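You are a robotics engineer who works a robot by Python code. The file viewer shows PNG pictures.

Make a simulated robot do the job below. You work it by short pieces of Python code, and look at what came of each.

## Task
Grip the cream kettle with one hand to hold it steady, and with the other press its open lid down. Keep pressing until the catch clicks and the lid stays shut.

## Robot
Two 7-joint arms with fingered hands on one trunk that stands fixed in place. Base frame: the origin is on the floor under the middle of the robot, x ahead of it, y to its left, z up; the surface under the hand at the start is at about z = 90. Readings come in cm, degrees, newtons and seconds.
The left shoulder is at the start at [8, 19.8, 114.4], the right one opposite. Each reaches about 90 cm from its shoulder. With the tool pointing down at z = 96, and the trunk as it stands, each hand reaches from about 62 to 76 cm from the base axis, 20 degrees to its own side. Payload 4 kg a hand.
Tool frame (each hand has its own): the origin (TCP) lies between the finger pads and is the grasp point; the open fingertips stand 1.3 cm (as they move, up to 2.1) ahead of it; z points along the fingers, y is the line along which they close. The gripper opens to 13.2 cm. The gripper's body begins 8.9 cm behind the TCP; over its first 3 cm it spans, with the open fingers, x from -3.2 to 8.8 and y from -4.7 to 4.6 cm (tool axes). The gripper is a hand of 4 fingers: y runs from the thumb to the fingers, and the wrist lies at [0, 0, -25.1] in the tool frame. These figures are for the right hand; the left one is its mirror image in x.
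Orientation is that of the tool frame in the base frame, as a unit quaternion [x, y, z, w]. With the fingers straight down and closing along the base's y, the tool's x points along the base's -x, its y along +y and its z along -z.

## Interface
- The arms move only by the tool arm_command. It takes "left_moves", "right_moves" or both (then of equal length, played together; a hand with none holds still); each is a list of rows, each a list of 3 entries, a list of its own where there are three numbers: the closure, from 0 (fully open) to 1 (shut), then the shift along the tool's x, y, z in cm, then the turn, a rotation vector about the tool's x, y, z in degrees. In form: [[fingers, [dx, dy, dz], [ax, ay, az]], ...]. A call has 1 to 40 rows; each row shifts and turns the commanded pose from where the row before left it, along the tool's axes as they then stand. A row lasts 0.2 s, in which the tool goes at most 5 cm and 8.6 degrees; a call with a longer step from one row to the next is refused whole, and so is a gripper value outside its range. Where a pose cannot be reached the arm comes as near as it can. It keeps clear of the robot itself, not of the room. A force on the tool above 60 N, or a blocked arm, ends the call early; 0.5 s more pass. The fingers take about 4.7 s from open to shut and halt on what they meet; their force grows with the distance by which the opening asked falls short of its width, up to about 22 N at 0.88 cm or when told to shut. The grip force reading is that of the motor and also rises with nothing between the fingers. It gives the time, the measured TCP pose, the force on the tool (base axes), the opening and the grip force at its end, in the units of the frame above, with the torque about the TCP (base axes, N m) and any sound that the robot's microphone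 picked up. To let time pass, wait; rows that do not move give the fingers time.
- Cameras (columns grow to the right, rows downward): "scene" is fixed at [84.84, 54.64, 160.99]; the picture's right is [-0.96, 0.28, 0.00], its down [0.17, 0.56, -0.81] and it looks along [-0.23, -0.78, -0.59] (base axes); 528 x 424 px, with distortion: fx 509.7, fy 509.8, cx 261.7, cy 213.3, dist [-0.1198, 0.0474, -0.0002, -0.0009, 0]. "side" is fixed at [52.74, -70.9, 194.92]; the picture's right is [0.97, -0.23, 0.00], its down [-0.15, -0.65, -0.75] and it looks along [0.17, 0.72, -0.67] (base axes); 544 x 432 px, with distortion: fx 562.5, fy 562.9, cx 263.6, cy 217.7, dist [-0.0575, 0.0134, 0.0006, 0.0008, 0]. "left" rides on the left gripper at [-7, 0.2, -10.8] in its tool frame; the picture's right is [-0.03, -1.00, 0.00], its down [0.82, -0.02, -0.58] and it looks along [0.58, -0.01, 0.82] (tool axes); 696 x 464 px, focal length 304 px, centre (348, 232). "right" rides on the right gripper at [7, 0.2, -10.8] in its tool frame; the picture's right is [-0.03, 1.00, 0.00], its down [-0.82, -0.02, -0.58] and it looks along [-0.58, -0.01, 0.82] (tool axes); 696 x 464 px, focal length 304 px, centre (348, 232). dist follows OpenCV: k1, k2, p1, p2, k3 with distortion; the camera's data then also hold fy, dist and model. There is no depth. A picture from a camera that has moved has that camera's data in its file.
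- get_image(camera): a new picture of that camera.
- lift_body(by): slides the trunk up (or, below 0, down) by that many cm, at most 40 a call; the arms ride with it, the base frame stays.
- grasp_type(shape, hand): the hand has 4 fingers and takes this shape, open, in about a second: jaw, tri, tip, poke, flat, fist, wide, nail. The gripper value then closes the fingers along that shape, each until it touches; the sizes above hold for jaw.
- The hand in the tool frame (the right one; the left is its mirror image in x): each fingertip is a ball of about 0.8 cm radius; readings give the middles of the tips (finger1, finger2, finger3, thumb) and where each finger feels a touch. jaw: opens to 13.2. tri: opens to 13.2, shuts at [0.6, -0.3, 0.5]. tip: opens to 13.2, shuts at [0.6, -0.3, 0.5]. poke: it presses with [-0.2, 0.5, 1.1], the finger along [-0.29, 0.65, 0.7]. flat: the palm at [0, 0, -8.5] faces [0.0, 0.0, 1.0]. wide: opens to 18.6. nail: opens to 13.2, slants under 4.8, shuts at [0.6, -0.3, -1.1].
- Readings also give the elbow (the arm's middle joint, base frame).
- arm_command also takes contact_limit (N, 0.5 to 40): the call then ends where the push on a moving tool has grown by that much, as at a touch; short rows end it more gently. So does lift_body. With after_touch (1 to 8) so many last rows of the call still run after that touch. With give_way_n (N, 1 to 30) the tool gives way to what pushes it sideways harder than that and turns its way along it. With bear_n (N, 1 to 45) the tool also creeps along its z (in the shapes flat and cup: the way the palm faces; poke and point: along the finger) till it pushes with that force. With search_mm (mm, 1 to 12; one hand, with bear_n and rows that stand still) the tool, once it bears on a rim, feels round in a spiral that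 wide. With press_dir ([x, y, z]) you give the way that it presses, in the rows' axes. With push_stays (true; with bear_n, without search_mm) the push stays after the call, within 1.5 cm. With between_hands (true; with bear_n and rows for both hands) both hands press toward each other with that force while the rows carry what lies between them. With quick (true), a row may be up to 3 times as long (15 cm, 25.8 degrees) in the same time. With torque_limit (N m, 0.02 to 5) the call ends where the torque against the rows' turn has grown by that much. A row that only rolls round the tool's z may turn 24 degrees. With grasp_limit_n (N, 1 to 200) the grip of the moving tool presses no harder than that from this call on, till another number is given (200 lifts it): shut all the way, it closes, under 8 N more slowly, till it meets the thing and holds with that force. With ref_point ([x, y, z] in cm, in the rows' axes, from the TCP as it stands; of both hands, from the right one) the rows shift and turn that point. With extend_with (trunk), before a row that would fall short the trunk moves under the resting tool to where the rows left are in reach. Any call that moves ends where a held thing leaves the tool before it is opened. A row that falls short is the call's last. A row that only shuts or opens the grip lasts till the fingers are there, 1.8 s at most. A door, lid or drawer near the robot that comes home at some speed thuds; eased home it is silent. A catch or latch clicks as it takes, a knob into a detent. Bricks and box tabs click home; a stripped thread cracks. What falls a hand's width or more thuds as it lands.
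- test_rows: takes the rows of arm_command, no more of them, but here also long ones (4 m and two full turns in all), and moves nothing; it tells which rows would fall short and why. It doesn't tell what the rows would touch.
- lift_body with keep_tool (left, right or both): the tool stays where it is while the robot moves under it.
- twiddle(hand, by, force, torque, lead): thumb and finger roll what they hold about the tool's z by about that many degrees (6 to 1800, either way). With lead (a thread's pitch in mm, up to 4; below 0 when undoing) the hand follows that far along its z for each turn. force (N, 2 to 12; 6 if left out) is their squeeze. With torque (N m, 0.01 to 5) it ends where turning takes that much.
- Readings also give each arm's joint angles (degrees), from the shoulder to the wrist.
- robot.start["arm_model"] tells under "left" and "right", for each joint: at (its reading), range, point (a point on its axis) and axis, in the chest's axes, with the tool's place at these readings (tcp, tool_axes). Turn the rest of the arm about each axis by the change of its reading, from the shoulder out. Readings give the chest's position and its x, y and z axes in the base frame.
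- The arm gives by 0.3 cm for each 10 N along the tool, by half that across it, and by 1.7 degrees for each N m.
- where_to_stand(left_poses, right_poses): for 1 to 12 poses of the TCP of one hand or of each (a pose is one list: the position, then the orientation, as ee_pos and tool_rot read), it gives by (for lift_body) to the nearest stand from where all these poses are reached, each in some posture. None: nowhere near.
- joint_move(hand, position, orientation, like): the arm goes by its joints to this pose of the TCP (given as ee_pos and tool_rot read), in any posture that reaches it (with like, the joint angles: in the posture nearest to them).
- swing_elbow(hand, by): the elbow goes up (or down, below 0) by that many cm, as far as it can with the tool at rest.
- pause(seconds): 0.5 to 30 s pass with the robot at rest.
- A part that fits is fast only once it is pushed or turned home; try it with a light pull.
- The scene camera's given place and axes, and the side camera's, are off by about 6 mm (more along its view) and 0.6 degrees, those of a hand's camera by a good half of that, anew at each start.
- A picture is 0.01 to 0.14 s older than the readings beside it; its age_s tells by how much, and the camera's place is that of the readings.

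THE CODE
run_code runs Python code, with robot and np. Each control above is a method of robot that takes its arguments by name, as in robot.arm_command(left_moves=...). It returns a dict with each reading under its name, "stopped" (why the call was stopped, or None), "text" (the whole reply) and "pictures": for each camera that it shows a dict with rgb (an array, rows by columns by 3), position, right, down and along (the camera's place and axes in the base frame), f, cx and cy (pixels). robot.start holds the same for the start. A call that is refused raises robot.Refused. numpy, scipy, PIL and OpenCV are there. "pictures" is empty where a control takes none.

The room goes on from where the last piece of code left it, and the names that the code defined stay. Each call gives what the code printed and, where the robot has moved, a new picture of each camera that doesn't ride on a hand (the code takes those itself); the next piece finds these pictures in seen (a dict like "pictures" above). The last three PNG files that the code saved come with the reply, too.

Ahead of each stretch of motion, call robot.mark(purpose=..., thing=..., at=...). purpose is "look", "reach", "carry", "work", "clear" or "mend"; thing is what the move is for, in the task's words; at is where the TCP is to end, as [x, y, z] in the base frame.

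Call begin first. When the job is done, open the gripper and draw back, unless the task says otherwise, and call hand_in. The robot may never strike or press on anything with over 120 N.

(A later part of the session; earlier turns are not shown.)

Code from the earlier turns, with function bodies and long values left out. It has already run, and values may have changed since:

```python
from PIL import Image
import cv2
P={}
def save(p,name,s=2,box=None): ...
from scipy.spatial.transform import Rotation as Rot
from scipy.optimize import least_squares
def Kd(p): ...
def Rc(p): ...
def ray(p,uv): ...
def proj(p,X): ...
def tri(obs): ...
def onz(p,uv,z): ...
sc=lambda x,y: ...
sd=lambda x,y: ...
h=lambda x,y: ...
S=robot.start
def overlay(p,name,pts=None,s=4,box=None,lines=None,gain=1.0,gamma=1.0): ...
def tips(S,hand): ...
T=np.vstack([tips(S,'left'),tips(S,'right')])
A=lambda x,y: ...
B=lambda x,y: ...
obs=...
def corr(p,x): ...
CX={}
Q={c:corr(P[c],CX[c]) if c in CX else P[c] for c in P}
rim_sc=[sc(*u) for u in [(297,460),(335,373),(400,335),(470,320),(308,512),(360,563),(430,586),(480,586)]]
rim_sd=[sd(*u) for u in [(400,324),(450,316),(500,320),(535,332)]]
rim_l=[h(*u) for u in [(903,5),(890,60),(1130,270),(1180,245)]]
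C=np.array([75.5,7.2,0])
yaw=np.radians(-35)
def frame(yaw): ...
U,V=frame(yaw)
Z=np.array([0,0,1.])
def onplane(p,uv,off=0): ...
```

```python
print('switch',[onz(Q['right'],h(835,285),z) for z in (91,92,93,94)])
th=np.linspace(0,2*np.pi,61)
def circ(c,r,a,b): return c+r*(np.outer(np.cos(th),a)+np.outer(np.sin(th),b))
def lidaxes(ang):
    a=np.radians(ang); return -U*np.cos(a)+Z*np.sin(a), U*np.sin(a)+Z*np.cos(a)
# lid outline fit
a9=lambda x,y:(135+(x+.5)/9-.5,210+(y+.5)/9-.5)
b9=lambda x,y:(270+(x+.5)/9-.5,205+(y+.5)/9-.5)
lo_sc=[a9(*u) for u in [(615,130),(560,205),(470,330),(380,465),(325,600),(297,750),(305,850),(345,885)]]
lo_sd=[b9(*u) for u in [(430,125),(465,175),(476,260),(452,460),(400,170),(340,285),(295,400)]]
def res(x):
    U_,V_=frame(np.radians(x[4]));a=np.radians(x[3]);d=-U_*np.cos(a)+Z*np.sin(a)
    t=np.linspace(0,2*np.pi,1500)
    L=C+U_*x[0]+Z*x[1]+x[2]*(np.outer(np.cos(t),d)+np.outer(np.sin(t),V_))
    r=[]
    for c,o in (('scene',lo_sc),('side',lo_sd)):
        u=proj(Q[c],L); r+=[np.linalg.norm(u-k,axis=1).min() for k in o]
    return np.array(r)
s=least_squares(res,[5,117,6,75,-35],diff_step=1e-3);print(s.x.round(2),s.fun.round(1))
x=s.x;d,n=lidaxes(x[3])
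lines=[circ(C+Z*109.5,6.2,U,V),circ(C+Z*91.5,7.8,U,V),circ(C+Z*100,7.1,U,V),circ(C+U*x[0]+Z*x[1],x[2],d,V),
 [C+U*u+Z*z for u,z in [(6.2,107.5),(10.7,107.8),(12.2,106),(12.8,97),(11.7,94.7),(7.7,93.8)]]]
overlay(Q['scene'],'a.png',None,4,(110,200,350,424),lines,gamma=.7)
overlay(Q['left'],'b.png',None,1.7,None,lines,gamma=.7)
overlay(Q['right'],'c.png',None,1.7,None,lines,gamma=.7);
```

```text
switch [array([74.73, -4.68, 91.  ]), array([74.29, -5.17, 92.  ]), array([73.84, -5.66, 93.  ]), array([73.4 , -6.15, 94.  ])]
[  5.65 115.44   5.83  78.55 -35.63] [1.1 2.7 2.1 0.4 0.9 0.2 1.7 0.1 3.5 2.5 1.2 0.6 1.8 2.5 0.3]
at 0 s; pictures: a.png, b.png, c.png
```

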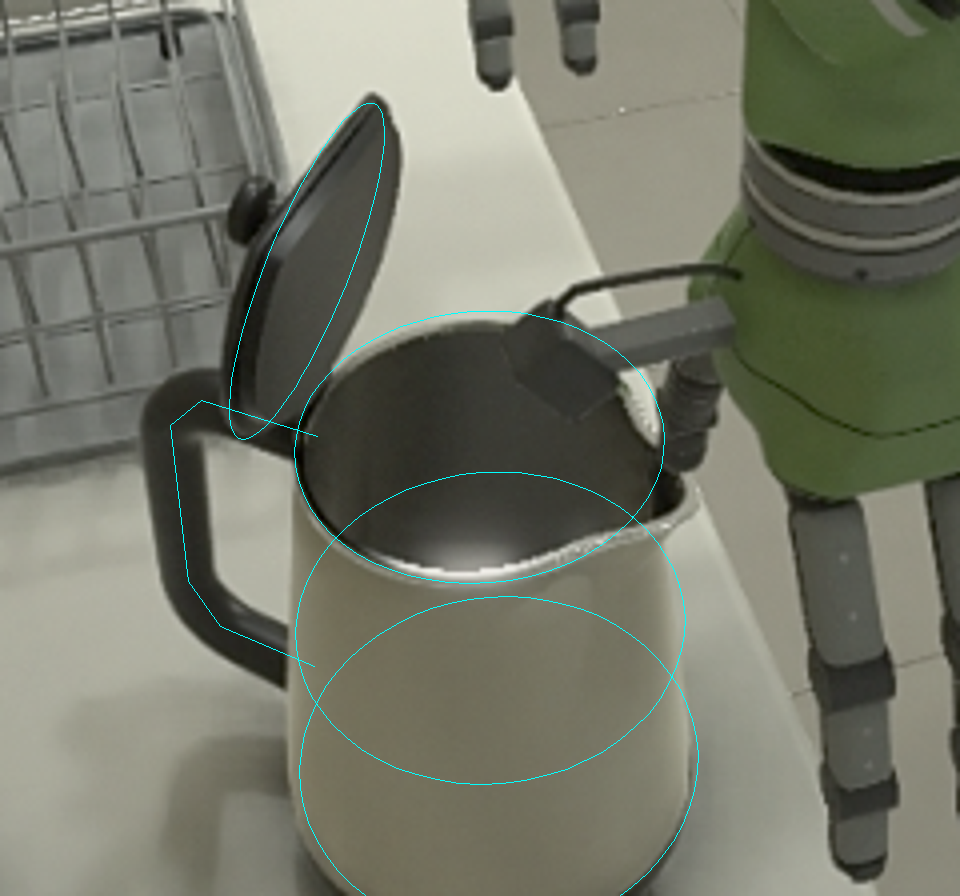

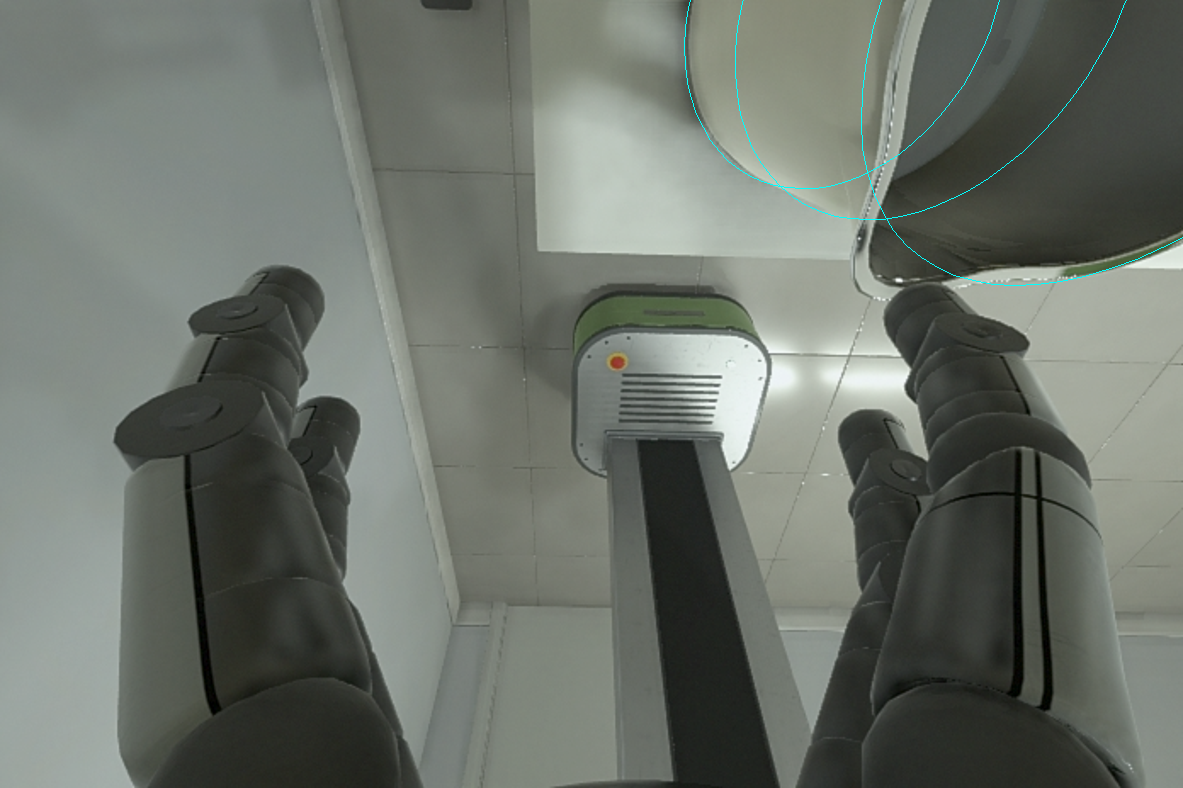

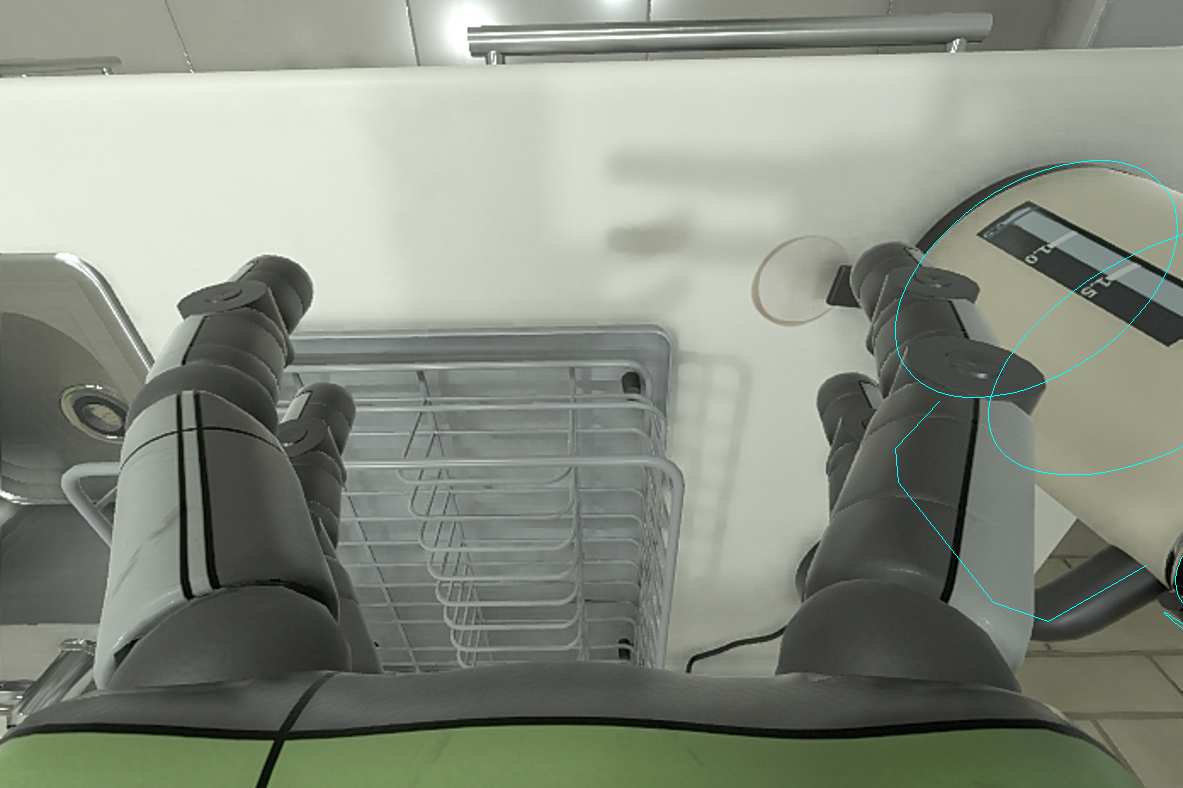

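```python
def tool_plane(hand,p,uv,x,S=S):
    R=Rot.from_quat(S[hand+'_tool_rot']).as_matrix();t=np.array(S[hand+'_ee_pos'])
    o,v=ray(p,uv);o=R.T@(o-t);v=R.T@v
    return (o+v*(x-o[0])/v[0]).round(2)
for nm,uv,x in [('j2',(197,415),-2.9),('j3',(238,313),-2.75),('tip',(283,303),-1.8),('j3 thumb',(980,332),-2.75),('tip thumb',(925,322),-1.8)]:
    print(nm,tool_plane('left',P['left'],h(*uv),x))
for nm,uv in [('base',(665,705)),('j2',(690,872)),('j3',(700,992)),('tip',(699,1052))]:
    print(nm,tool_plane('left',Q['scene'],A(*uv),-1.8))
print(proj(P['left'],tips(S,'left'))*1.7, proj(P['right'],tips(S,'right'))*1.7)
print('rack top corner',tri([(Q['right'],h(672,470)),(Q['side'],B(585,800))]))
# body silhouette fit
sil={'scene':[sc(*u) for u in [(293,520),(289,600),(288,720),(289,770),(667,560),(678,640),(688,730),(690,770)]],
 'left':[h(*u) for u in [(770,182),(810,202),(845,218)]],
 'right':[h(*u) for u in [(1140,174),(1180,190),(1040,488),(1078,517),(1120,550),(1155,578)]],
 'side':[sd(*u) for u in [(648,670),(653,720)]]}
def res(x):
    r=[]
    for c in sil:
        for uv in sil[c]:
            o,v=ray(Q[c],uv);zs=np.linspace(91.5,109.5,400);X=o+np.outer((zs-o[2])/v[2],v)
            r.append((np.linalg.norm(X[:,:2]-x[:2],axis=1)-(x[2]+(x[3]-x[2])*(zs-91.5)/18)).min())
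    return np.array(r)
s=least_squares(res,[75.5,7.2,7.8,6.2]);print(s.x.round(2),s.fun.round(2))
```

```text
j2 [-2.9   4.73 -5.99]
j3 [-2.75  5.97 -2.97]
tip [-1.8   6.66 -0.57]
j3 thumb [-2.75 -6.79 -3.05]
tip thumb [-1.8  -7.42 -0.78]
base [-1.8   3.37 -8.73]
j2 [-1.8   5.72 -5.01]
j3 [-1.8   7.04 -1.68]
tip [-1.8   7.41  0.53]
[[274.09894827 282.67268155]
 [315.65902038 405.51394335]
 [849.83095661 416.11573539]
 [897.88393564 297.99271877]] [[906.18935963 284.83885388]
 [861.64874345 405.26841432]
 [328.2941442  413.39061122]
 [281.05977268 296.09426449]]
rack top corner (array([ 79.47, -15.74, 102.63]), [0.35, 0.35])
[75.87  7.47  7.89  6.09] [-0.16 -0.03  0.02 -0.01 -0.03 -0.01 -0.07 -0.13  0.03  0.14  0.16 -0.06
 -0.02  0.09  0.01 -0.04 -0.06  0.06  0.14]
at 0 s; pictures: none, as the robot has not moved
```

```python
C=np.array([75.8,7.35,0]);U,V=frame(np.radians(-35.5))
azL=np.radians(-25);aL=np.array([np.cos(azL),np.sin(azL),0])
gL=C-1.5*aL+Z*104
robot.mark(purpose="reach",thing="cream kettle",at=gL.round(1).tolist())
r=robot.grasp_type(shape='wide',hand='left')
robot.mark(purpose="reach",thing="kettle lid",at=[81,0,119])
r=robot.grasp_type(shape='poke',hand='right')
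print(r['text']);S1=r
def pics(cs=('scene','side','left','right')):
    o={}
    for c in cs:
        p=robot.get_image(camera=c)['pictures'][c]
        o[c]=corr(p,CX[c]) if c in CX else p
    return o
Q1=pics()
T1=np.vstack([tips(r,'left'),tips(r,'right')])
overlay(Q1['scene'],'a.png',T1,3.5,(150,110,400,424),gamma=.7)
overlay(Q1['side'],'b.png',T1,4,(190,170,380,432),gamma=.7)
overlay(Q1['right'],'c.png',T1[4:],1.7,gamma=.7);
```

```text
time: 2.5
left_ee_pos: [68.3, 19.75, 113.03]
left_tool_rot: [0.0, 1.0, 0.0, -0.003]
left_wrist_force: [-0.6, -0.5, -0.9]
left_moment: [-0.02, 0.02, 0.03]
left_gripper_width: 18.3
left_gripper_force: 0.1
left_shape: wide
left_fingertips: [[-1.76, 10.1, -1.22], [1.78, 10.12, -1.2], [1.74, -10.2, -1.15], [-1.82, -9.94, -1.39]]
left_joint angles: [0.0, 108.4, -0.3, 7.6, 113.1, 155.9, -156.8]
left_elbow: [38.94, 19.92, 128.22]
right_ee_pos: [68.16, -19.66, 110.27]
right_tool_rot: [0.0, 1.0, 0.0, -0.001]
right_wrist_force: [0.0, 0.0, 0.2]
right_moment: [-0.01, -0.03, -0.01]
right_gripper_width: 0.0
right_gripper_force: 0.2
right_shape: poke
right_fingertips: [[1.71, 1.17, -2.93], [-1.73, 0.96, -3.04], [-1.73, -1.02, -3.08], [0.16, -0.07, 0.57]]
right_joint angles: [0.0, 92.1, 19.4, 6.7, 105.6, 164.1, 15.6]
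right_elbow: [39.21, -19.71, 124.25]
trunk travel left (down, up): [-55.4, 28.6]
chest position: [0.49, -0.0, 114.38]
chest axes: [[1.0, 0.0, -0.0042], [0.0, 1.0, 0.0], [0.0042, 0.0, 1.0]]
at 2 s; pictures: scene, side, a.png, b.png, c.png
```

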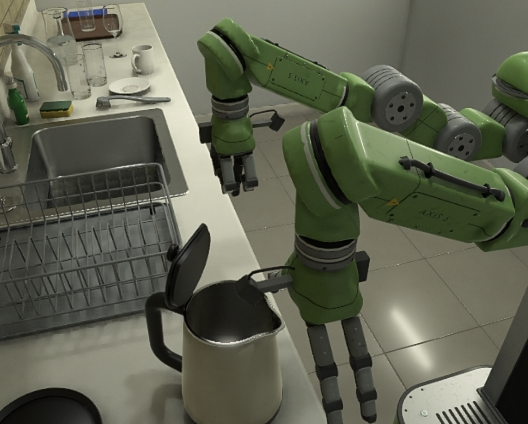

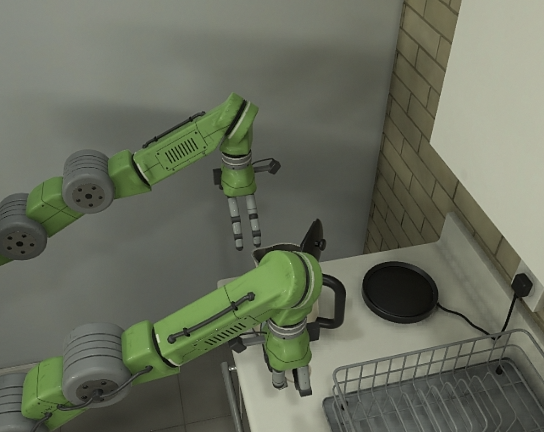

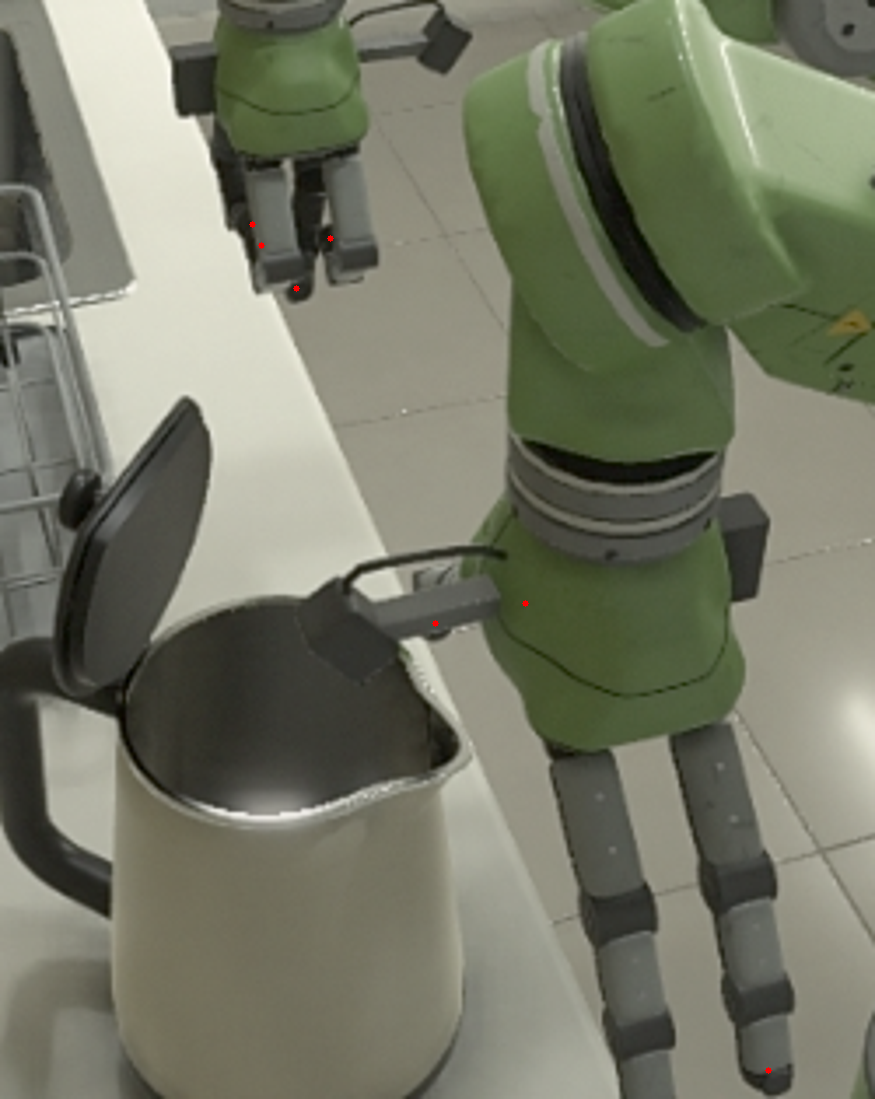

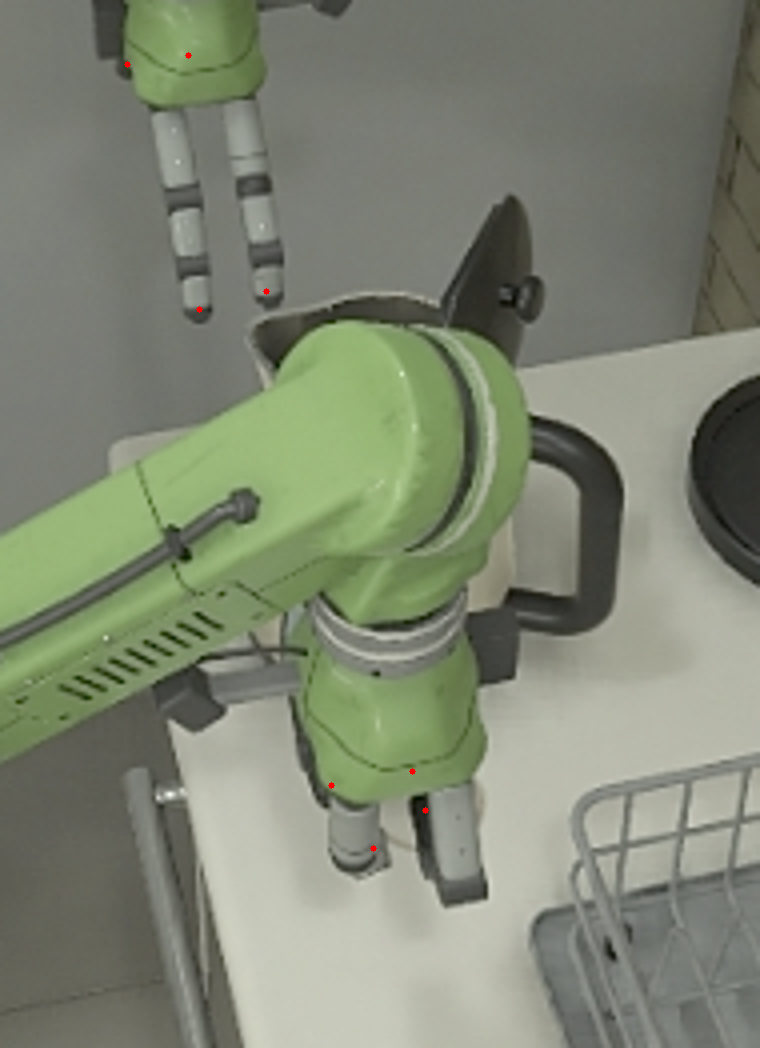

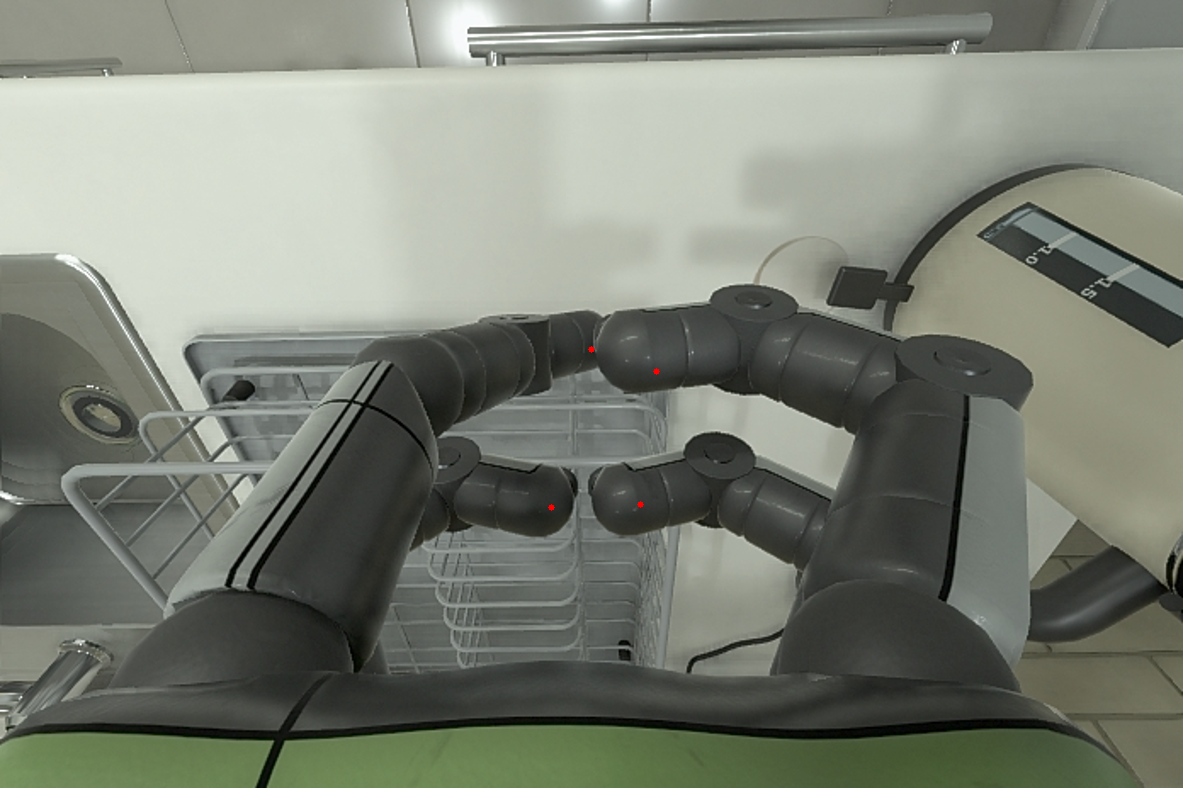

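```python
from scipy.spatial.transform import Slerp
R0=Rot.from_quat([0,1,0,0])
def ori(az,pitch,roll=0):
    return Rot.from_euler('z',az,degrees=True)*Rot.from_euler('y',-(90-pitch),degrees=True)*R0*Rot.from_euler('z',roll,degrees=True)
def rows(p0,r0,poses,g):
    out=[]
    for i,(p,r) in enumerate(poses):
        gi=g[i] if hasattr(g,'__len__') else g
        out.append([float(gi),r0.inv().apply(p-p0).round(4).tolist(),np.degrees((r0.inv()*r).as_rotvec()).round(4).tolist()]);p0,r0=p,r
    return out
def pose(S,hand): return np.array(S[hand+'_ee_pos'],float),Rot.from_quat(S[hand+'_tool_rot'])
def chain(pts,rad):
    o=[]
    for i in range(len(pts)-1):
        for t in np.linspace(0,1,6): o.append(np.r_[np.array(pts[i])*(1-t)+np.array(pts[i+1])*t,rad[i]*(1-t)+rad[i+1]*t])
    return o
def body(sx):
    o=[[x,y,z,1.5] for x in(-2,0,2) for y in(-3.2,0,3.2) for z in(-10,-12,-14)]
    o+=[[0,0,z,4] for z in(-16,-19,-22)]+[[0,0,-25,5.5],[sx*7.3,0,-11.3,2],[sx*5,0,-13,1.3],[-sx*3.5,0,-15,2.2]]
    return o
HL=body(-1)
for x in(-1.8,1.8):
    for s_ in(-1,1): HL+=chain([(x,3.4*s_,-8.7),(x,6.7*s_,-5.8),(x,8.9*s_,-3.1),(x,10.1*s_,-1.2)],[1.3,1.3,1.1,.85])
HL=np.array(HL)
HR=body(1)
for x,s_ in((1.8,1),(-1.8,1),(-1.8,-1)): HR+=chain([(x,3.4*s_,-8.7),(x,5.7*s_,-5),(x,2.9*s_,-3.1),(x,1*s_,-3)],[1.3,1.3,1.1,.85])
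HR+=chain([(1.8,-3.4,-8.7),(1.8,-3.5,-4.3),(.8,-1.45,-1.0)],[1.3,1.2,1.0])
HR=np.array(HR);TIP=np.array([.12,-.05,.55])
def segd(X,a,b):
    t=np.clip((X-a)@(b-a)/((b-a)@(b-a)),0,1);return np.linalg.norm(X-a-np.outer(t,b-a),axis=1)
HU,HZ=6.5,109.9
def sdf(X,ang=78):
    Y=np.c_[(X-C)@U,(X-C)@V,X[:,2]];rr=np.hypot(Y[:,0],Y[:,1]);z=Y[:,2]
    a=rr-(7.9-.1*(np.clip(z,90,109.6)-91.5));b=z-109.6
    o={'body':np.hypot(np.maximum(a,0),np.maximum(b,0))+np.minimum(np.maximum(a,b),0)}
    o['spout']=segd(Y,np.array([-7.2,0,109]),np.array([-5.5,0,106]))-.9
    hp=np.array([(6,0,107.8),(10.5,0,107.8),(12,0,106),(12.6,0,97),(11.5,0,94.7),(7.5,0,93.8)])
    o['handle']=np.min([segd(Y,hp[i],hp[i+1]) for i in range(5)],0)-1.2
    an=np.radians(ang);d=np.array([-np.cos(an),0,np.sin(an)]);n=np.array([np.sin(an),0,np.cos(an)])
    W=Y-np.array([HU,0,HZ]);a=np.hypot(W@d-5.8,W[:,1])-5.9;b=np.abs(W@n+.1)-.6
    o['lid']=np.hypot(np.maximum(a,0),np.maximum(b,0))+np.minimum(np.maximum(a,b),0)
    o['knob']=np.linalg.norm(W-7.5*d-2.3*n,axis=1)-1.2
    o['counter']=np.hypot(np.maximum(62.8-X[:,0],0),np.maximum(z-90.2,0))
    return o
def clear(H,p,r,ang=78):
    X=p+r.apply(H[:,:3]);return {k:round(float((v-H[:,3]).min()),1) for k,v in sdf(X,ang).items()}
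def hh(pl,rl,pr,rr):
    X=pl+rl.apply(HL[:,:3]);Y=pr+rr.apply(HR[:,:3])
    return round(float((np.linalg.norm(X[:,None]-Y[None],axis=2)-HL[:,3][:,None]-HR[:,3][None]).min()),1)
def bez(ps,t):
    ps=[np.array(p,float) for p in ps]
    while len(ps)>1: ps=[a*(1-t)+b*t for a,b in zip(ps,ps[1:])]
    return ps[0]
def ease(t,k=.6):
    t=np.clip(t,0,1);return (1-k)*t+k*t*t*(3-2*t)
pl0,rl0=pose(S1,'left');pr0,rr0=pose(S1,'right')
rL=ori(-25,0);N=22
sl=Slerp([0,1],Rot.concatenate([rl0,rL]))
PL=[(bez([pl0,pl0+[-5,-1,-1],gL-14*aL,gL],ease(i/N)),sl(ease(i/15,.4))) for i in range(1,N+1)]
rR=ori(55,40,-45);pR=C+U*9.3-V*4.2+Z*119.6-rR.apply(TIP)
sr=Slerp([0,1],Rot.concatenate([rr0,rR]))
PR=[(bez([pr0,(pr0+pR)/2+[0,0,1.5],pR],ease(i/N)),sr(ease(i/19,.4))) for i in range(1,N+1)]
for a,b in zip(PL,PR): print(a[0].round(1),min(clear(HL,*a).items(),key=lambda k:k[1]),b[0].round(1),min(clear(HR,*b).items(),key=lambda k:k[1]),hh(*a,*b))
RL=rows(pl0,rl0,PL,0);RR=rows(pr0,rr0,PR,0)
print(max(np.linalg.norm(x[2]) for x in RL),max(np.linalg.norm(x[2]) for x in RR))
t=robot.test_rows(left_moves=RL,right_moves=RR);print(t['text'])
```

```text
[ 68.   19.7 113. ] ('body', 4.0) [ 68.4 -19.3 110.5] ('lid', 13.4) 21.0
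[ 67.6  19.6 112.8] ('body', 4.3) [ 68.8 -18.8 110.9] ('lid', 13.0) 20.3
[ 67.1  19.4 112.6] ('body', 4.6) [ 69.2 -18.1 111.3] ('lid', 12.6) 19.6
[ 66.6  19.2 112.4] ('body', 5.1) [ 69.7 -17.4 111.8] ('lid', 12.2) 18.9
[ 66.1  18.9 112. ] ('body', 5.5) [ 70.3 -16.6 112.3] ('lid', 11.9) 18.2
[ 65.6  18.6 111.5] ('body', 6.0) [ 70.9 -15.7 112.9] ('lid', 11.5) 17.5
[ 65.2  18.1 111. ] ('body', 6.5) [ 71.5 -14.8 113.5] ('lid', 11.1) 17.0
[ 64.9  17.6 110.3] ('body', 7.0) [ 72.2 -13.8 114.1] ('lid', 10.8) 16.5
[ 64.7  17.1 109.6] ('body', 7.4) [ 72.9 -12.8 114.7] ('lid', 10.2) 16.3
[ 64.6  16.4 108.9] ('body', 7.8) [ 73.7 -11.7 115.3] ('lid', 9.5) 16.1
[ 64.7  15.7 108.1] ('body', 8.1) [ 74.4 -10.7 115.9] ('lid', 8.8) 16.1
[ 65.   15.  107.4] ('body', 8.2) [ 75.1  -9.6 116.4] ('lid', 8.0) 16.1
[ 65.5  14.2 106.7] ('body', 8.2) [ 75.8  -8.6 117. ] ('lid', 7.3) 16.1
[ 66.2  13.3 106. ] ('body', 7.7) [ 76.6  -7.6 117.5] ('lid', 6.7) 16.2
[ 67.   12.5 105.5] ('body', 7.0) [ 77.2  -6.6 118. ] ('lid', 6.0) 16.1
[ 68.   11.7 105. ] ('body', 6.2) [ 77.9  -5.6 118.4] ('lid', 5.4) 15.7
[ 69.2  10.9 104.6] ('body', 5.4) [ 78.5  -4.8 118.8] ('lid', 4.8) 15.3
[ 70.3  10.1 104.3] ('body', 4.7) [ 79.1  -4.  119.1] ('lid', 4.2) 14.9
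[ 71.5   9.5 104.2] ('body', 3.9) [ 79.6  -3.2 119.4] ('lid', 3.7) 14.5
[ 72.6   8.9 104.1] ('body', 3.1) [ 80.   -2.6 119.6] ('lid', 3.2) 13.9
[ 73.6   8.4 104. ] ('body', 2.3) [ 80.3  -2.1 119.8] ('lid', 2.8) 13.5
[ 74.4   8.  104. ] ('body', 1.7) [ 80.6  -1.7 120. ] ('lid', 2.6) 13.1
7.4355259202022825 6.868217056849615
left hand would fall short: row 11, 12, 13, 14, 15, 16, 17, 18, 19, 20, 21, 22 (row 11: joint 5 at its end (1 is at the shoulder); short by 0.4 cm and 3.0 degrees; another posture of the arm reaches the last pose; with extend_with the robot looks for a place from which the rows are in reach)
right hand would fall short: row 16, 17, 18, 19, 20, 22 (row 16: joint 5 at its end (1 is at the shoulder); short by 1.2 cm and 5.0 degrees; the last pose is in reach with the trunk moved by 5.0 cm; with extend_with the robot looks for a place from which the rows are in reach)
left fingertips at the last pose, as now bent (base frame): [[77.3, 17.6, 105.8], [77.3, 17.6, 102.2], [68.8, -0.7, 102.2], [68.6, -0.5, 105.8]]
right fingertips at the last pose, as now bent (base frame): [[78.6, -5.0, 120.4], [77.6, -2.3, 122.6], [79.2, -2.4, 123.7], [80.7, -1.7, 119.8]]
at 2 s; pictures: scene, side
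```

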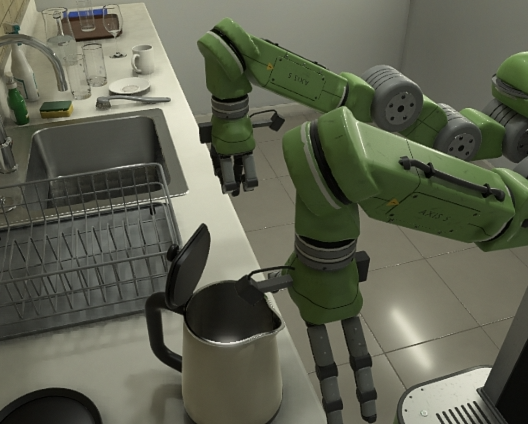

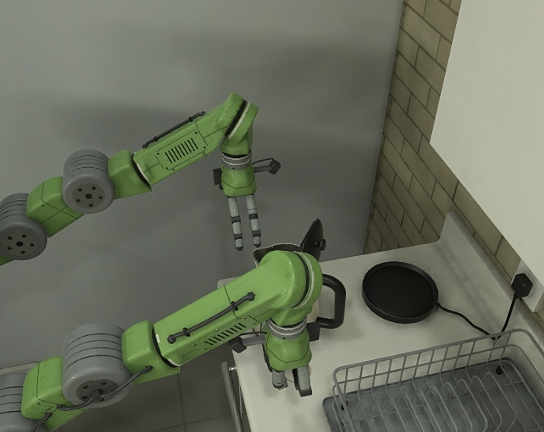

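```python
AM=robot.start['arm_model']
def fk(hand,q,dz=0,S=S1):
    m=AM[hand];R=np.eye(3);t=np.zeros(3);pts=[]
    for i in range(7):
        p=np.array(m['point'][i]);a=np.array(m['axis'][i]);a=a/np.linalg.norm(a)
        pts.append(R@p+t)
        Ri=cv2.Rodrigues(a*np.radians(q[i]-m['at'][i]))[0]
        t=R@(p-Ri@p)+t;R=R@Ri
    CA=np.array(S['chest axes']).T;cp=np.array(S['chest position'])+[0,0,dz]
    return CA@(R@np.array(m['tcp'])+t)+cp,CA@R@np.array(m['tool_axes']).T,np.array(pts)@CA.T+cp
for hd in AM: print(fk(hd,AM[hd]['at'])[:2])
def ik(hand,p,r,q0,dz=0,free5=False,w5=0):
    lo,hi=np.array(AM[hand]['range']).T.copy()
    if free5: hi[4]=300
    Rm=r.as_matrix();q0=np.clip(q0,lo+.01,hi-.01)
    def res(q):
        P_,R_,_=fk(hand,q,dz);return np.r_[P_-p,30*cv2.Rodrigues(Rm.T@R_)[0][:,0],.001*(q-q0),w5*(q[4]-100)]
    s=least_squares(res,q0,bounds=(lo,hi),max_nfev=80,diff_step=1e-4)
    return s.x,np.linalg.norm(s.fun[:6])
for az in (-25,-12,0,10):
    for pit in (0,10,20):
        r_=ori(az,pit);p_=C+Z*104-1.5*r_.apply([0,0,1])
        q,e=ik('left',p_,r_,np.array([-10,40,60,40,160,50,-100.]),free5=True,w5=.003)
        print(az,pit,q.round(),round(e,2),fk('left',q)[2][[2,3,5]].round().tolist())
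```

```text
(array([ 67.796388,  19.75    , 113.237298]), array([[-1.00002856,  0.        ,  0.0026    ],
       [ 0.        ,  1.        ,  0.        ],
       [-0.0026    ,  0.        , -1.00002856]]))
(array([ 67.755594, -19.74    , 110.667424]), array([[-1.00003192e+00,  2.01260000e-04,  3.40000000e-03],
       [ 1.00000000e-04,  1.00000000e+00,  3.00000000e-04],
       [-3.40000000e-03,  2.99160000e-04, -1.00003192e+00]]))
-25 0 [  -2.   23.    9.  100.  199.   54. -129.] 0.0 [[15.0, 20.0, 99.0], [26.0, 19.0, 87.0], [52.0, 19.0, 104.0]]
-25 10 [  -2.   24.   18.   95.  187.   71. -128.] 0.0 [[15.0, 20.0, 99.0], [29.0, 19.0, 89.0], [52.0, 18.0, 109.0]]
-25 20 [  -2.   27.   24.   89.  177.   87. -130.] 0.0 [[16.0, 19.0, 99.0], [31.0, 19.0, 92.0], [53.0, 18.0, 113.0]]
-12 0 [  -9.   11.   28.   91.  172.   47. -105.] 0.0 [[11.0, 19.0, 98.0], [24.0, 17.0, 87.0], [50.0, 13.0, 104.0]]
-12 10 [  -9.   14.   33.   89.  165.   66. -110.] 0.0 [[12.0, 19.0, 98.0], [27.0, 17.0, 89.0], [50.0, 13.0, 109.0]]
-12 20 [  -9.   20.   36.   85.  159.   83. -116.] 0.0 [[14.0, 19.0, 99.0], [29.0, 16.0, 92.0], [51.0, 13.0, 113.0]]
0 0 [-17. -15.  95.  27. 127.  27. -53.] 0.0 [[4.0, 21.0, 98.0], [20.0, 16.0, 99.0], [49.0, 7.0, 104.0]]
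0 10 [-17.   1.  61.  65. 143.  58. -88.] 0.0 [[8.0, 20.0, 98.0], [24.0, 15.0, 93.0], [50.0, 7.0, 109.0]]
0 20 [ -16.   13.   51.   71.  141.   79. -100.] 0.0 [[12.0, 19.0, 98.0], [28.0, 14.0, 94.0], [51.0, 7.0, 113.0]]
10 0 [-22.   0.  60.  58. 114.  49. -59.] 0.0 [[8.0, 20.0, 98.0], [23.0, 14.0, 92.0], [50.0, 3.0, 104.0]]
10 10 [-22.   3.  65.  55. 122.  62. -73.] 0.0 [[9.0, 19.0, 98.0], [25.0, 13.0, 95.0], [50.0, 3.0, 109.0]]
10 20 [-21.  12.  61.  57. 126.  79. -87.] 0.0 [[11.0, 19.0, 98.0], [27.0, 12.0, 96.0], [51.0, 3.0, 113.0]]
at 2 s; pictures: none, as the robot has not moved
```

```python
import time
def lidpt(ang,s,v,n):
    d,nn=lidaxes(ang);return C+U*HU+Z*HZ+d*s+V*v+nn*n
t0=time.time()
for nm,tp in (('start',lidpt(78,9.2,-3,3.6)),('end',lidpt(0,9.2,-3,1.2))):
  for dz in (0,8):
    print(nm,dz,tp.round(1))
    for pit in ((35,42,50,58) if nm=='start' else (50,58,66,74)):
        o=[]
        for az in (25,40,55,70):
            r_=ori(az,pit,0);q,e=ik('right',tp-r_.apply(TIP)-[.4,0,-.4],r_,np.array([5,90,20,8,140,140,-30.]),dz=dz,free5=True)
            o.append((az,int(q[4]),int(q[5]),round(float(e),1)))
        print('  ',pit,o)
print(time.time()-t0)
```

```text
start 0 [ 80.7   0.2 119.6]
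   35 [(25, 157, 106, 0.0), (40, 173, 105, 0.0), (55, 189, 100, 0.0), (70, 197, 102, 2.7)]
   42 [(25, 154, 109, 0.0), (40, 169, 107, 0.0), (55, 184, 99, 0.7), (70, 189, 106, 3.8)]
   50 [(25, 154, 105, 0.0), (40, 168, 100, 0.6), (55, 175, 104, 2.6), (70, 180, 110, 5.1)]
   58 [(25, 153, 104, 2.2), (40, 161, 106, 3.0), (55, 167, 110, 4.6), (70, 170, 114, 6.6)]
start 8 [ 80.7   0.2 119.6]
   35 [(25, 159, 100, 0.0), (40, 176, 100, 0.0), (55, 188, 102, 0.0), (70, 199, 99, 1.2)]
   42 [(25, 154, 108, 0.0), (40, 169, 107, 0.0), (55, 181, 105, 0.0), (70, 191, 102, 2.1)]
   50 [(25, 151, 111, 0.0), (40, 164, 109, 0.0), (55, 178, 100, 0.6), (70, 181, 106, 3.3)]
   58 [(25, 154, 101, 0.0), (40, 163, 101, 0.9), (55, 169, 105, 2.5), (70, 172, 110, 4.6)]
end 0 [ 71.9   6.5 111.1]
   50 [(25, 136, 127, 0.0), (40, 150, 126, 0.0), (55, 161, 126, 0.0), (70, 170, 125, 0.0)]
   58 [(25, 134, 131, 0.0), (40, 143, 131, 0.0), (55, 153, 128, 0.0), (70, 162, 125, 0.0)]
   66 [(25, 131, 134, 0.0), (40, 140, 131, 0.0), (55, 148, 128, 0.0), (70, 156, 123, 0.6)]
   74 [(25, 137, 123, 0.6), (40, 141, 124, 0.8), (55, 145, 125, 1.4), (70, 146, 128, 2.3)]
end 8 [ 71.9   6.5 111.1]
   50 [(25, 140, 121, 0.0), (40, 152, 122, 0.0), (55, 164, 120, 0.0), (70, 173, 119, 0.0)]
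   58 [(25, 137, 125, 0.0), (40, 146, 127, 0.0), (55, 155, 126, 0.0), (70, 164, 122, 0.0)]
   66 [(25, 137, 125, 0.0), (40, 144, 124, 0.0), (55, 149, 127, 0.0), (70, 157, 121, 0.0)]
   74 [(25, 135, 127, 0.0), (40, 140, 126, 0.0), (55, 146, 123, 0.0), (70, 151, 121, 0.7)]
2.166759729385376
at 2 s; pictures: none, as the robot has not moved
```

```python
rL=ori(-3,0);aL=rL.apply([0,0,1]);gL=C-1.5*aL+Z*103
def tau(r,n):
    F=r.inv().apply(n);e=np.array([-.41,.91,0]);Fe=F@e
    return round(4.8*Fe-3.9*F[2],1),round(9.3*Fe-3.7*F[2],1),round(-1.64*F[1]-3.3*F[0],1)
for roll in (0,-30,-50,-70,-90):
    r_=ori(28,45,roll);p_=lidpt(78,9,-2.8,1.3)-r_.apply(TIP)
    print('start',roll,clear(HR,p_,r_,78),tau(r_,lidaxes(78)[1]))
for az,pit in ((30,60),(45,60),(55,62),(45,68)):
  for roll in (-30,-50,-70,-90):
    r_=ori(az,pit,roll);p_=lidpt(0,9,-2.8,1.3)-r_.apply(TIP);c=clear(HR,p_,r_,0)
    print('end',az,pit,roll,c['lid'],c['knob'],c['spout'],tau(r_,Z),hh(gL,rL,p_,r_))
```

```text
start 0 {'body': 9.2, 'spout': 12.5, 'handle': 10.5, 'lid': 0.5, 'knob': 3.0, 'counter': 28.4} (np.float64(-3.6), np.float64(-6.3), np.float64(2.9))
start -30 {'body': 8.8, 'spout': 12.2, 'handle': 10.9, 'lid': 0.9, 'knob': 2.8, 'counter': 28.2} (np.float64(-5.0), np.float64(-9.1), np.float64(1.5))
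start -50 {'body': 8.5, 'spout': 12.1, 'handle': 11.1, 'lid': 0.8, 'knob': 2.7, 'counter': 27.5} (np.float64(-5.4), np.float64(-9.8), np.float64(0.2))
start -70 {'body': 8.6, 'spout': 12.3, 'handle': 11.3, 'lid': 0.8, 'knob': 2.6, 'counter': 27.2} (np.float64(-5.1), np.float64(-9.3), np.float64(-1.0))
start -90 {'body': 8.4, 'spout': 13.2, 'handle': 11.4, 'lid': 0.8, 'knob': 2.5, 'counter': 27.3} (np.float64(-4.3), np.float64(-7.8), np.float64(-2.1))
end 30 60 -30 1.2 1.9 4.2 (np.float64(3.1), np.float64(2.7), np.float64(1.8)) 0.7
end 30 60 -50 1.5 1.5 4.2 (np.float64(2.3), np.float64(1.2), np.float64(1.7)) 1.2
end 30 60 -70 1.7 1.1 4.6 (np.float64(1.7), np.float64(-0.1), np.float64(1.3)) 0.6
end 30 60 -90 1.8 0.8 5.0 (np.float64(1.2), np.float64(-1.0), np.float64(0.8)) 1.6
end 45 60 -30 1.2 1.5 4.8 (np.float64(3.1), np.float64(2.7), np.float64(1.8)) 1.7
end 45 60 -50 1.5 1.1 5.0 (np.float64(2.3), np.float64(1.2), np.float64(1.7)) 1.4
end 45 60 -70 1.7 0.8 5.4 (np.float64(1.7), np.float64(-0.1), np.float64(1.3)) 1.9
end 45 60 -90 1.8 0.6 5.4 (np.float64(1.2), np.float64(-1.0), np.float64(0.8)) 3.0
end 55 62 -30 1.2 1.2 5.1 (np.float64(3.2), np.float64(2.8), np.float64(1.7)) 2.5
end 55 62 -50 1.5 0.8 5.5 (np.float64(2.5), np.float64(1.4), np.float64(1.6)) 2.2
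end 55 62 -70 1.7 0.5 5.7 (np.float64(1.8), np.float64(0.1), np.float64(1.3)) 3.0
end 55 62 -90 1.8 0.4 5.3 (np.float64(1.4), np.float64(-0.7), np.float64(0.8)) 3.9
end 45 68 -30 1.3 1.4 4.7 (np.float64(3.4), np.float64(3.1), np.float64(1.4)) 2.3
end 45 68 -50 1.5 0.9 5.0 (np.float64(2.8), np.float64(1.9), np.float64(1.3)) 2.1
end 45 68 -70 1.6 0.5 5.4 (np.float64(2.3), np.float64(0.9), np.float64(1.0)) 2.4
end 45 68 -90 1.8 0.3 5.3 (np.float64(2.0), np.float64(0.3), np.float64(0.6)) 3.4
at 2 s; pictures: none, as the robot has not moved
```

```python
def plan(azl,pitl):
    global rL,aL,gL,PL,PR,RL,RR,rR,pR
    rL=ori(azl,pitl);aL=rL.apply([0,0,1]);gL=C-1.5*aL+Z*102
    N=22
    sl=Slerp([0,1],Rot.concatenate([rl0,rL]))
    PL=[(bez([pl0,pl0+[-7,-3,-1],gL-16*aL,gL],ease(i/N)),sl(ease(i/16,.4))) for i in range(1,N+1)]
    rR=ori(28,45,-45);pR=lidpt(78,8.7,-3.2,3.6)-rR.apply(TIP)
    sr=Slerp([0,1],Rot.concatenate([rr0,rR]))
    PR=[(bez([pr0,(pr0+pR)/2+[1,-.7,1.5],pR],ease(i/N)),sr(ease(i/19,.4))) for i in range(1,N+1)]
    print([(min(clear(HL,*a).values()),min(clear(HR,*b).values()),hh(*a,*b)) for a,b in zip(PL,PR)])
    RL=rows(pl0,rl0,PL,0);RR=rows(pr0,rr0,PR,0)
    print(max(np.linalg.norm(x[2]) for x in RL),max(np.linalg.norm(x[2]) for x in RR))
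    rE=ori(48,62,-60);s2=Slerp([0,1],Rot.concatenate([rR,rE]))
    arc=[(lidpt(78*(1-i/14),8.7,-3.2,1.3)-s2(i/14).apply(TIP),s2(i/14)) for i in range(15)]
    print([(min(clear(HR,*b,78*(1-i/14)).values()),hh(gL,rL,*b)) for i,b in enumerate(arc)])
    t=robot.test_rows(left_moves=RL+[[0,[0,0,0],[0,0,0]]]*15,right_moves=RR+rows(pR,rR,arc,0));print(t['text'])
plan(-3,0)
```

```text
[(3.9, 13.3, 20.8), (4.0, 12.8, 20.0), (4.1, 12.2, 19.0), (4.3, 11.6, 17.9), (4.6, 10.9, 16.8), (5.0, 10.3, 15.7), (5.5, 9.6, 14.7), (6.0, 9.0, 14.0), (6.6, 8.3, 13.4), (7.1, 7.7, 12.8), (7.6, 6.9, 12.5), (7.8, 6.0, 12.4), (7.8, 5.1, 12.4), (7.6, 4.3, 12.6), (7.0, 3.6, 12.7), (6.2, 2.9, 12.9), (5.4, 2.3, 12.9), (4.7, 1.7, 12.9), (3.9, 1.3, 12.9), (3.0, 0.8, 13.1), (2.2, 0.5, 13.2), (1.5, 0.3, 13.3)]
6.761103953497535 5.3121064315391875
[(0.8, 11.2), (1.0, 10.8), (1.1, 10.4), (1.3, 9.8), (1.4, 9.2), (1.5, 8.6), (1.6, 8.0), (1.8, 7.3), (1.9, 6.7), (1.8, 6.0), (1.7, 5.4), (1.6, 4.7), (1.4, 4.1), (1.3, 3.5), (1.2, 3.0)]
every row is in reach
left fingertips at the last pose, as now bent (base frame): [[73.3, 17.6, 103.8], [73.3, 17.6, 100.2], [72.3, -2.6, 100.2], [72.0, -2.5, 103.8]]
right fingertips at the last pose, as now bent (base frame): [[70.3, 2.9, 113.6], [69.1, 6.1, 114.7], [70.9, 6.6, 115.5], [71.9, 5.8, 111.5]]
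at 2 s; pictures: scene, side
```

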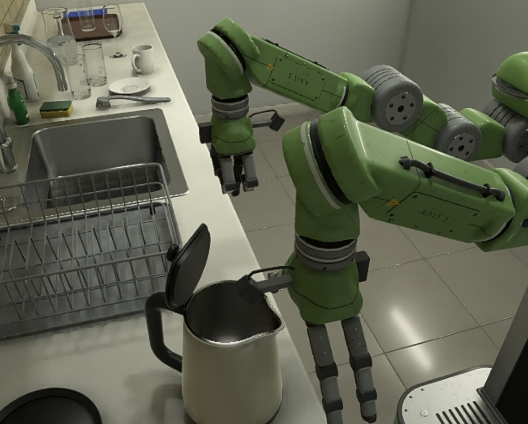

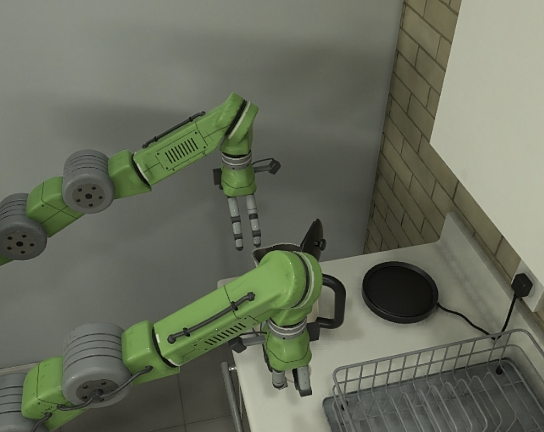

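```python
N=22
pW=lidpt(78,10,-7.5,3.2)-rR.apply(TIP)
sr=Slerp([0,1],Rot.concatenate([rr0,rR]))
PR=[(bez([pr0,(pr0+pW)/2+[.5,-.4,1.5],pW],ease(i/N)),sr(ease(i/N,.4))) for i in range(1,N+1)]
print(min(min(clear(HR,*b).values()) for b in PR))
RR=rows(pr0,rr0,PR,0)
t=robot.test_rows(left_moves=RL,right_moves=RR);print(t['text'])
if 'every row is in reach' in t['text']:
    robot.mark(purpose="reach",thing="cream kettle",at=gL.round(1).tolist())
    S2=robot.arm_command(left_moves=RL,right_moves=RR);print(S2['text']);print(gL,rL.as_quat(),pW,rR.as_quat())
    Q2=pics()
    def model(ang=78):
        d,n=lidaxes(ang)
        return [circ(C+Z*109.5,6.1,U,V),circ(C+Z*91.5,7.9,U,V),circ(C+Z*102,6.85,U,V),circ(lidpt(ang,5.8,0,0),5.85,d,V),circ(lidpt(ang,7.5,0,2.3),1.2,d,V)]
    overlay(Q2['left'],'a.png',tips(S2,'left'),1.7,None,model(),gamma=.7)
    overlay(Q2['right'],'b.png',tips(S2,'right'),1.7,None,model(),gamma=.6)
    overlay(Q2['scene'],'c.png',np.vstack([tips(S2,'left'),tips(S2,'right')]),3.5,(110,150,400,424),model(),gamma=.7)
```

```text
4.3
every row is in reach
left fingertips at the last pose, as now bent (base frame): [[73.3, 17.6, 103.8], [73.3, 17.6, 100.2], [72.3, -2.6, 100.2], [72.0, -2.5, 103.8]]
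right fingertips at the last pose, as now bent (base frame): [[74.0, -5.4, 121.5], [74.4, -2.4, 123.6], [76.0, -3.2, 124.6], [77.3, -3.4, 120.6]]
time: 8.2
left_ee_pos: [73.91, 7.34, 101.89]
left_tool_rot: [0.018, 0.706, -0.018, 0.708]
left_wrist_force: [-0.4, 0.3, -0.5]
left_moment: [0.01, 0.01, -0.01]
left_gripper_width: 18.31
left_gripper_force: 0.1
left_shape: wide
left_fingertips: [[-1.76, 10.1, -1.22], [1.78, 10.12, -1.2], [1.74, -10.2, -1.15], [-1.82, -9.94, -1.39]]
left_joint angles: [-15.3, 2.7, 39.8, 82.5, 148.1, 42.2, -83.9]
left_elbow: [22.39, 15.95, 87.41]
right_ee_pos: [76.9, -3.34, 120.96]
right_tool_rot: [-0.551, 0.742, -0.058, 0.379]
right_wrist_force: [-1.0, -1.0, 0.4]
right_moment: [0.0, -0.03, 0.0]
right_gripper_width: 0.0
right_gripper_force: 0.1
right_shape: poke
right_fingertips: [[1.78, 1.03, -3.35], [-1.83, 1.12, -3.28], [-1.81, -1.07, -3.26], [-0.05, 0.0, 0.52]]
right_joint angles: [-8.8, 75.8, 26.2, 40.5, 151.2, 122.5, -9.4]
right_elbow: [39.78, -14.96, 117.13]
left joints allow a turn about the tool's z of: [90.0, -260.0]
right joints allow a turn about the tool's z of: [180.0, -160.0]
trunk travel left (down, up): [-55.4, 28.6]
chest position: [0.37, -0.0, 114.13]
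chest axes: [[1.0, 0.0, -0.0031], [0.0, 1.0, 0.0], [0.0031, 0.0, 1.0]]
[ 74.3020557    7.42850393 102.        ] [ 0.0185099   0.70686447 -0.0185099   0.70686447] [ 77.22316064  -3.2007411  120.77070215] [-0.5495446   0.7426669  -0.05656421  0.37847999]
at 8 s; pictures: scene, side, a.png, b.png, c.png
```

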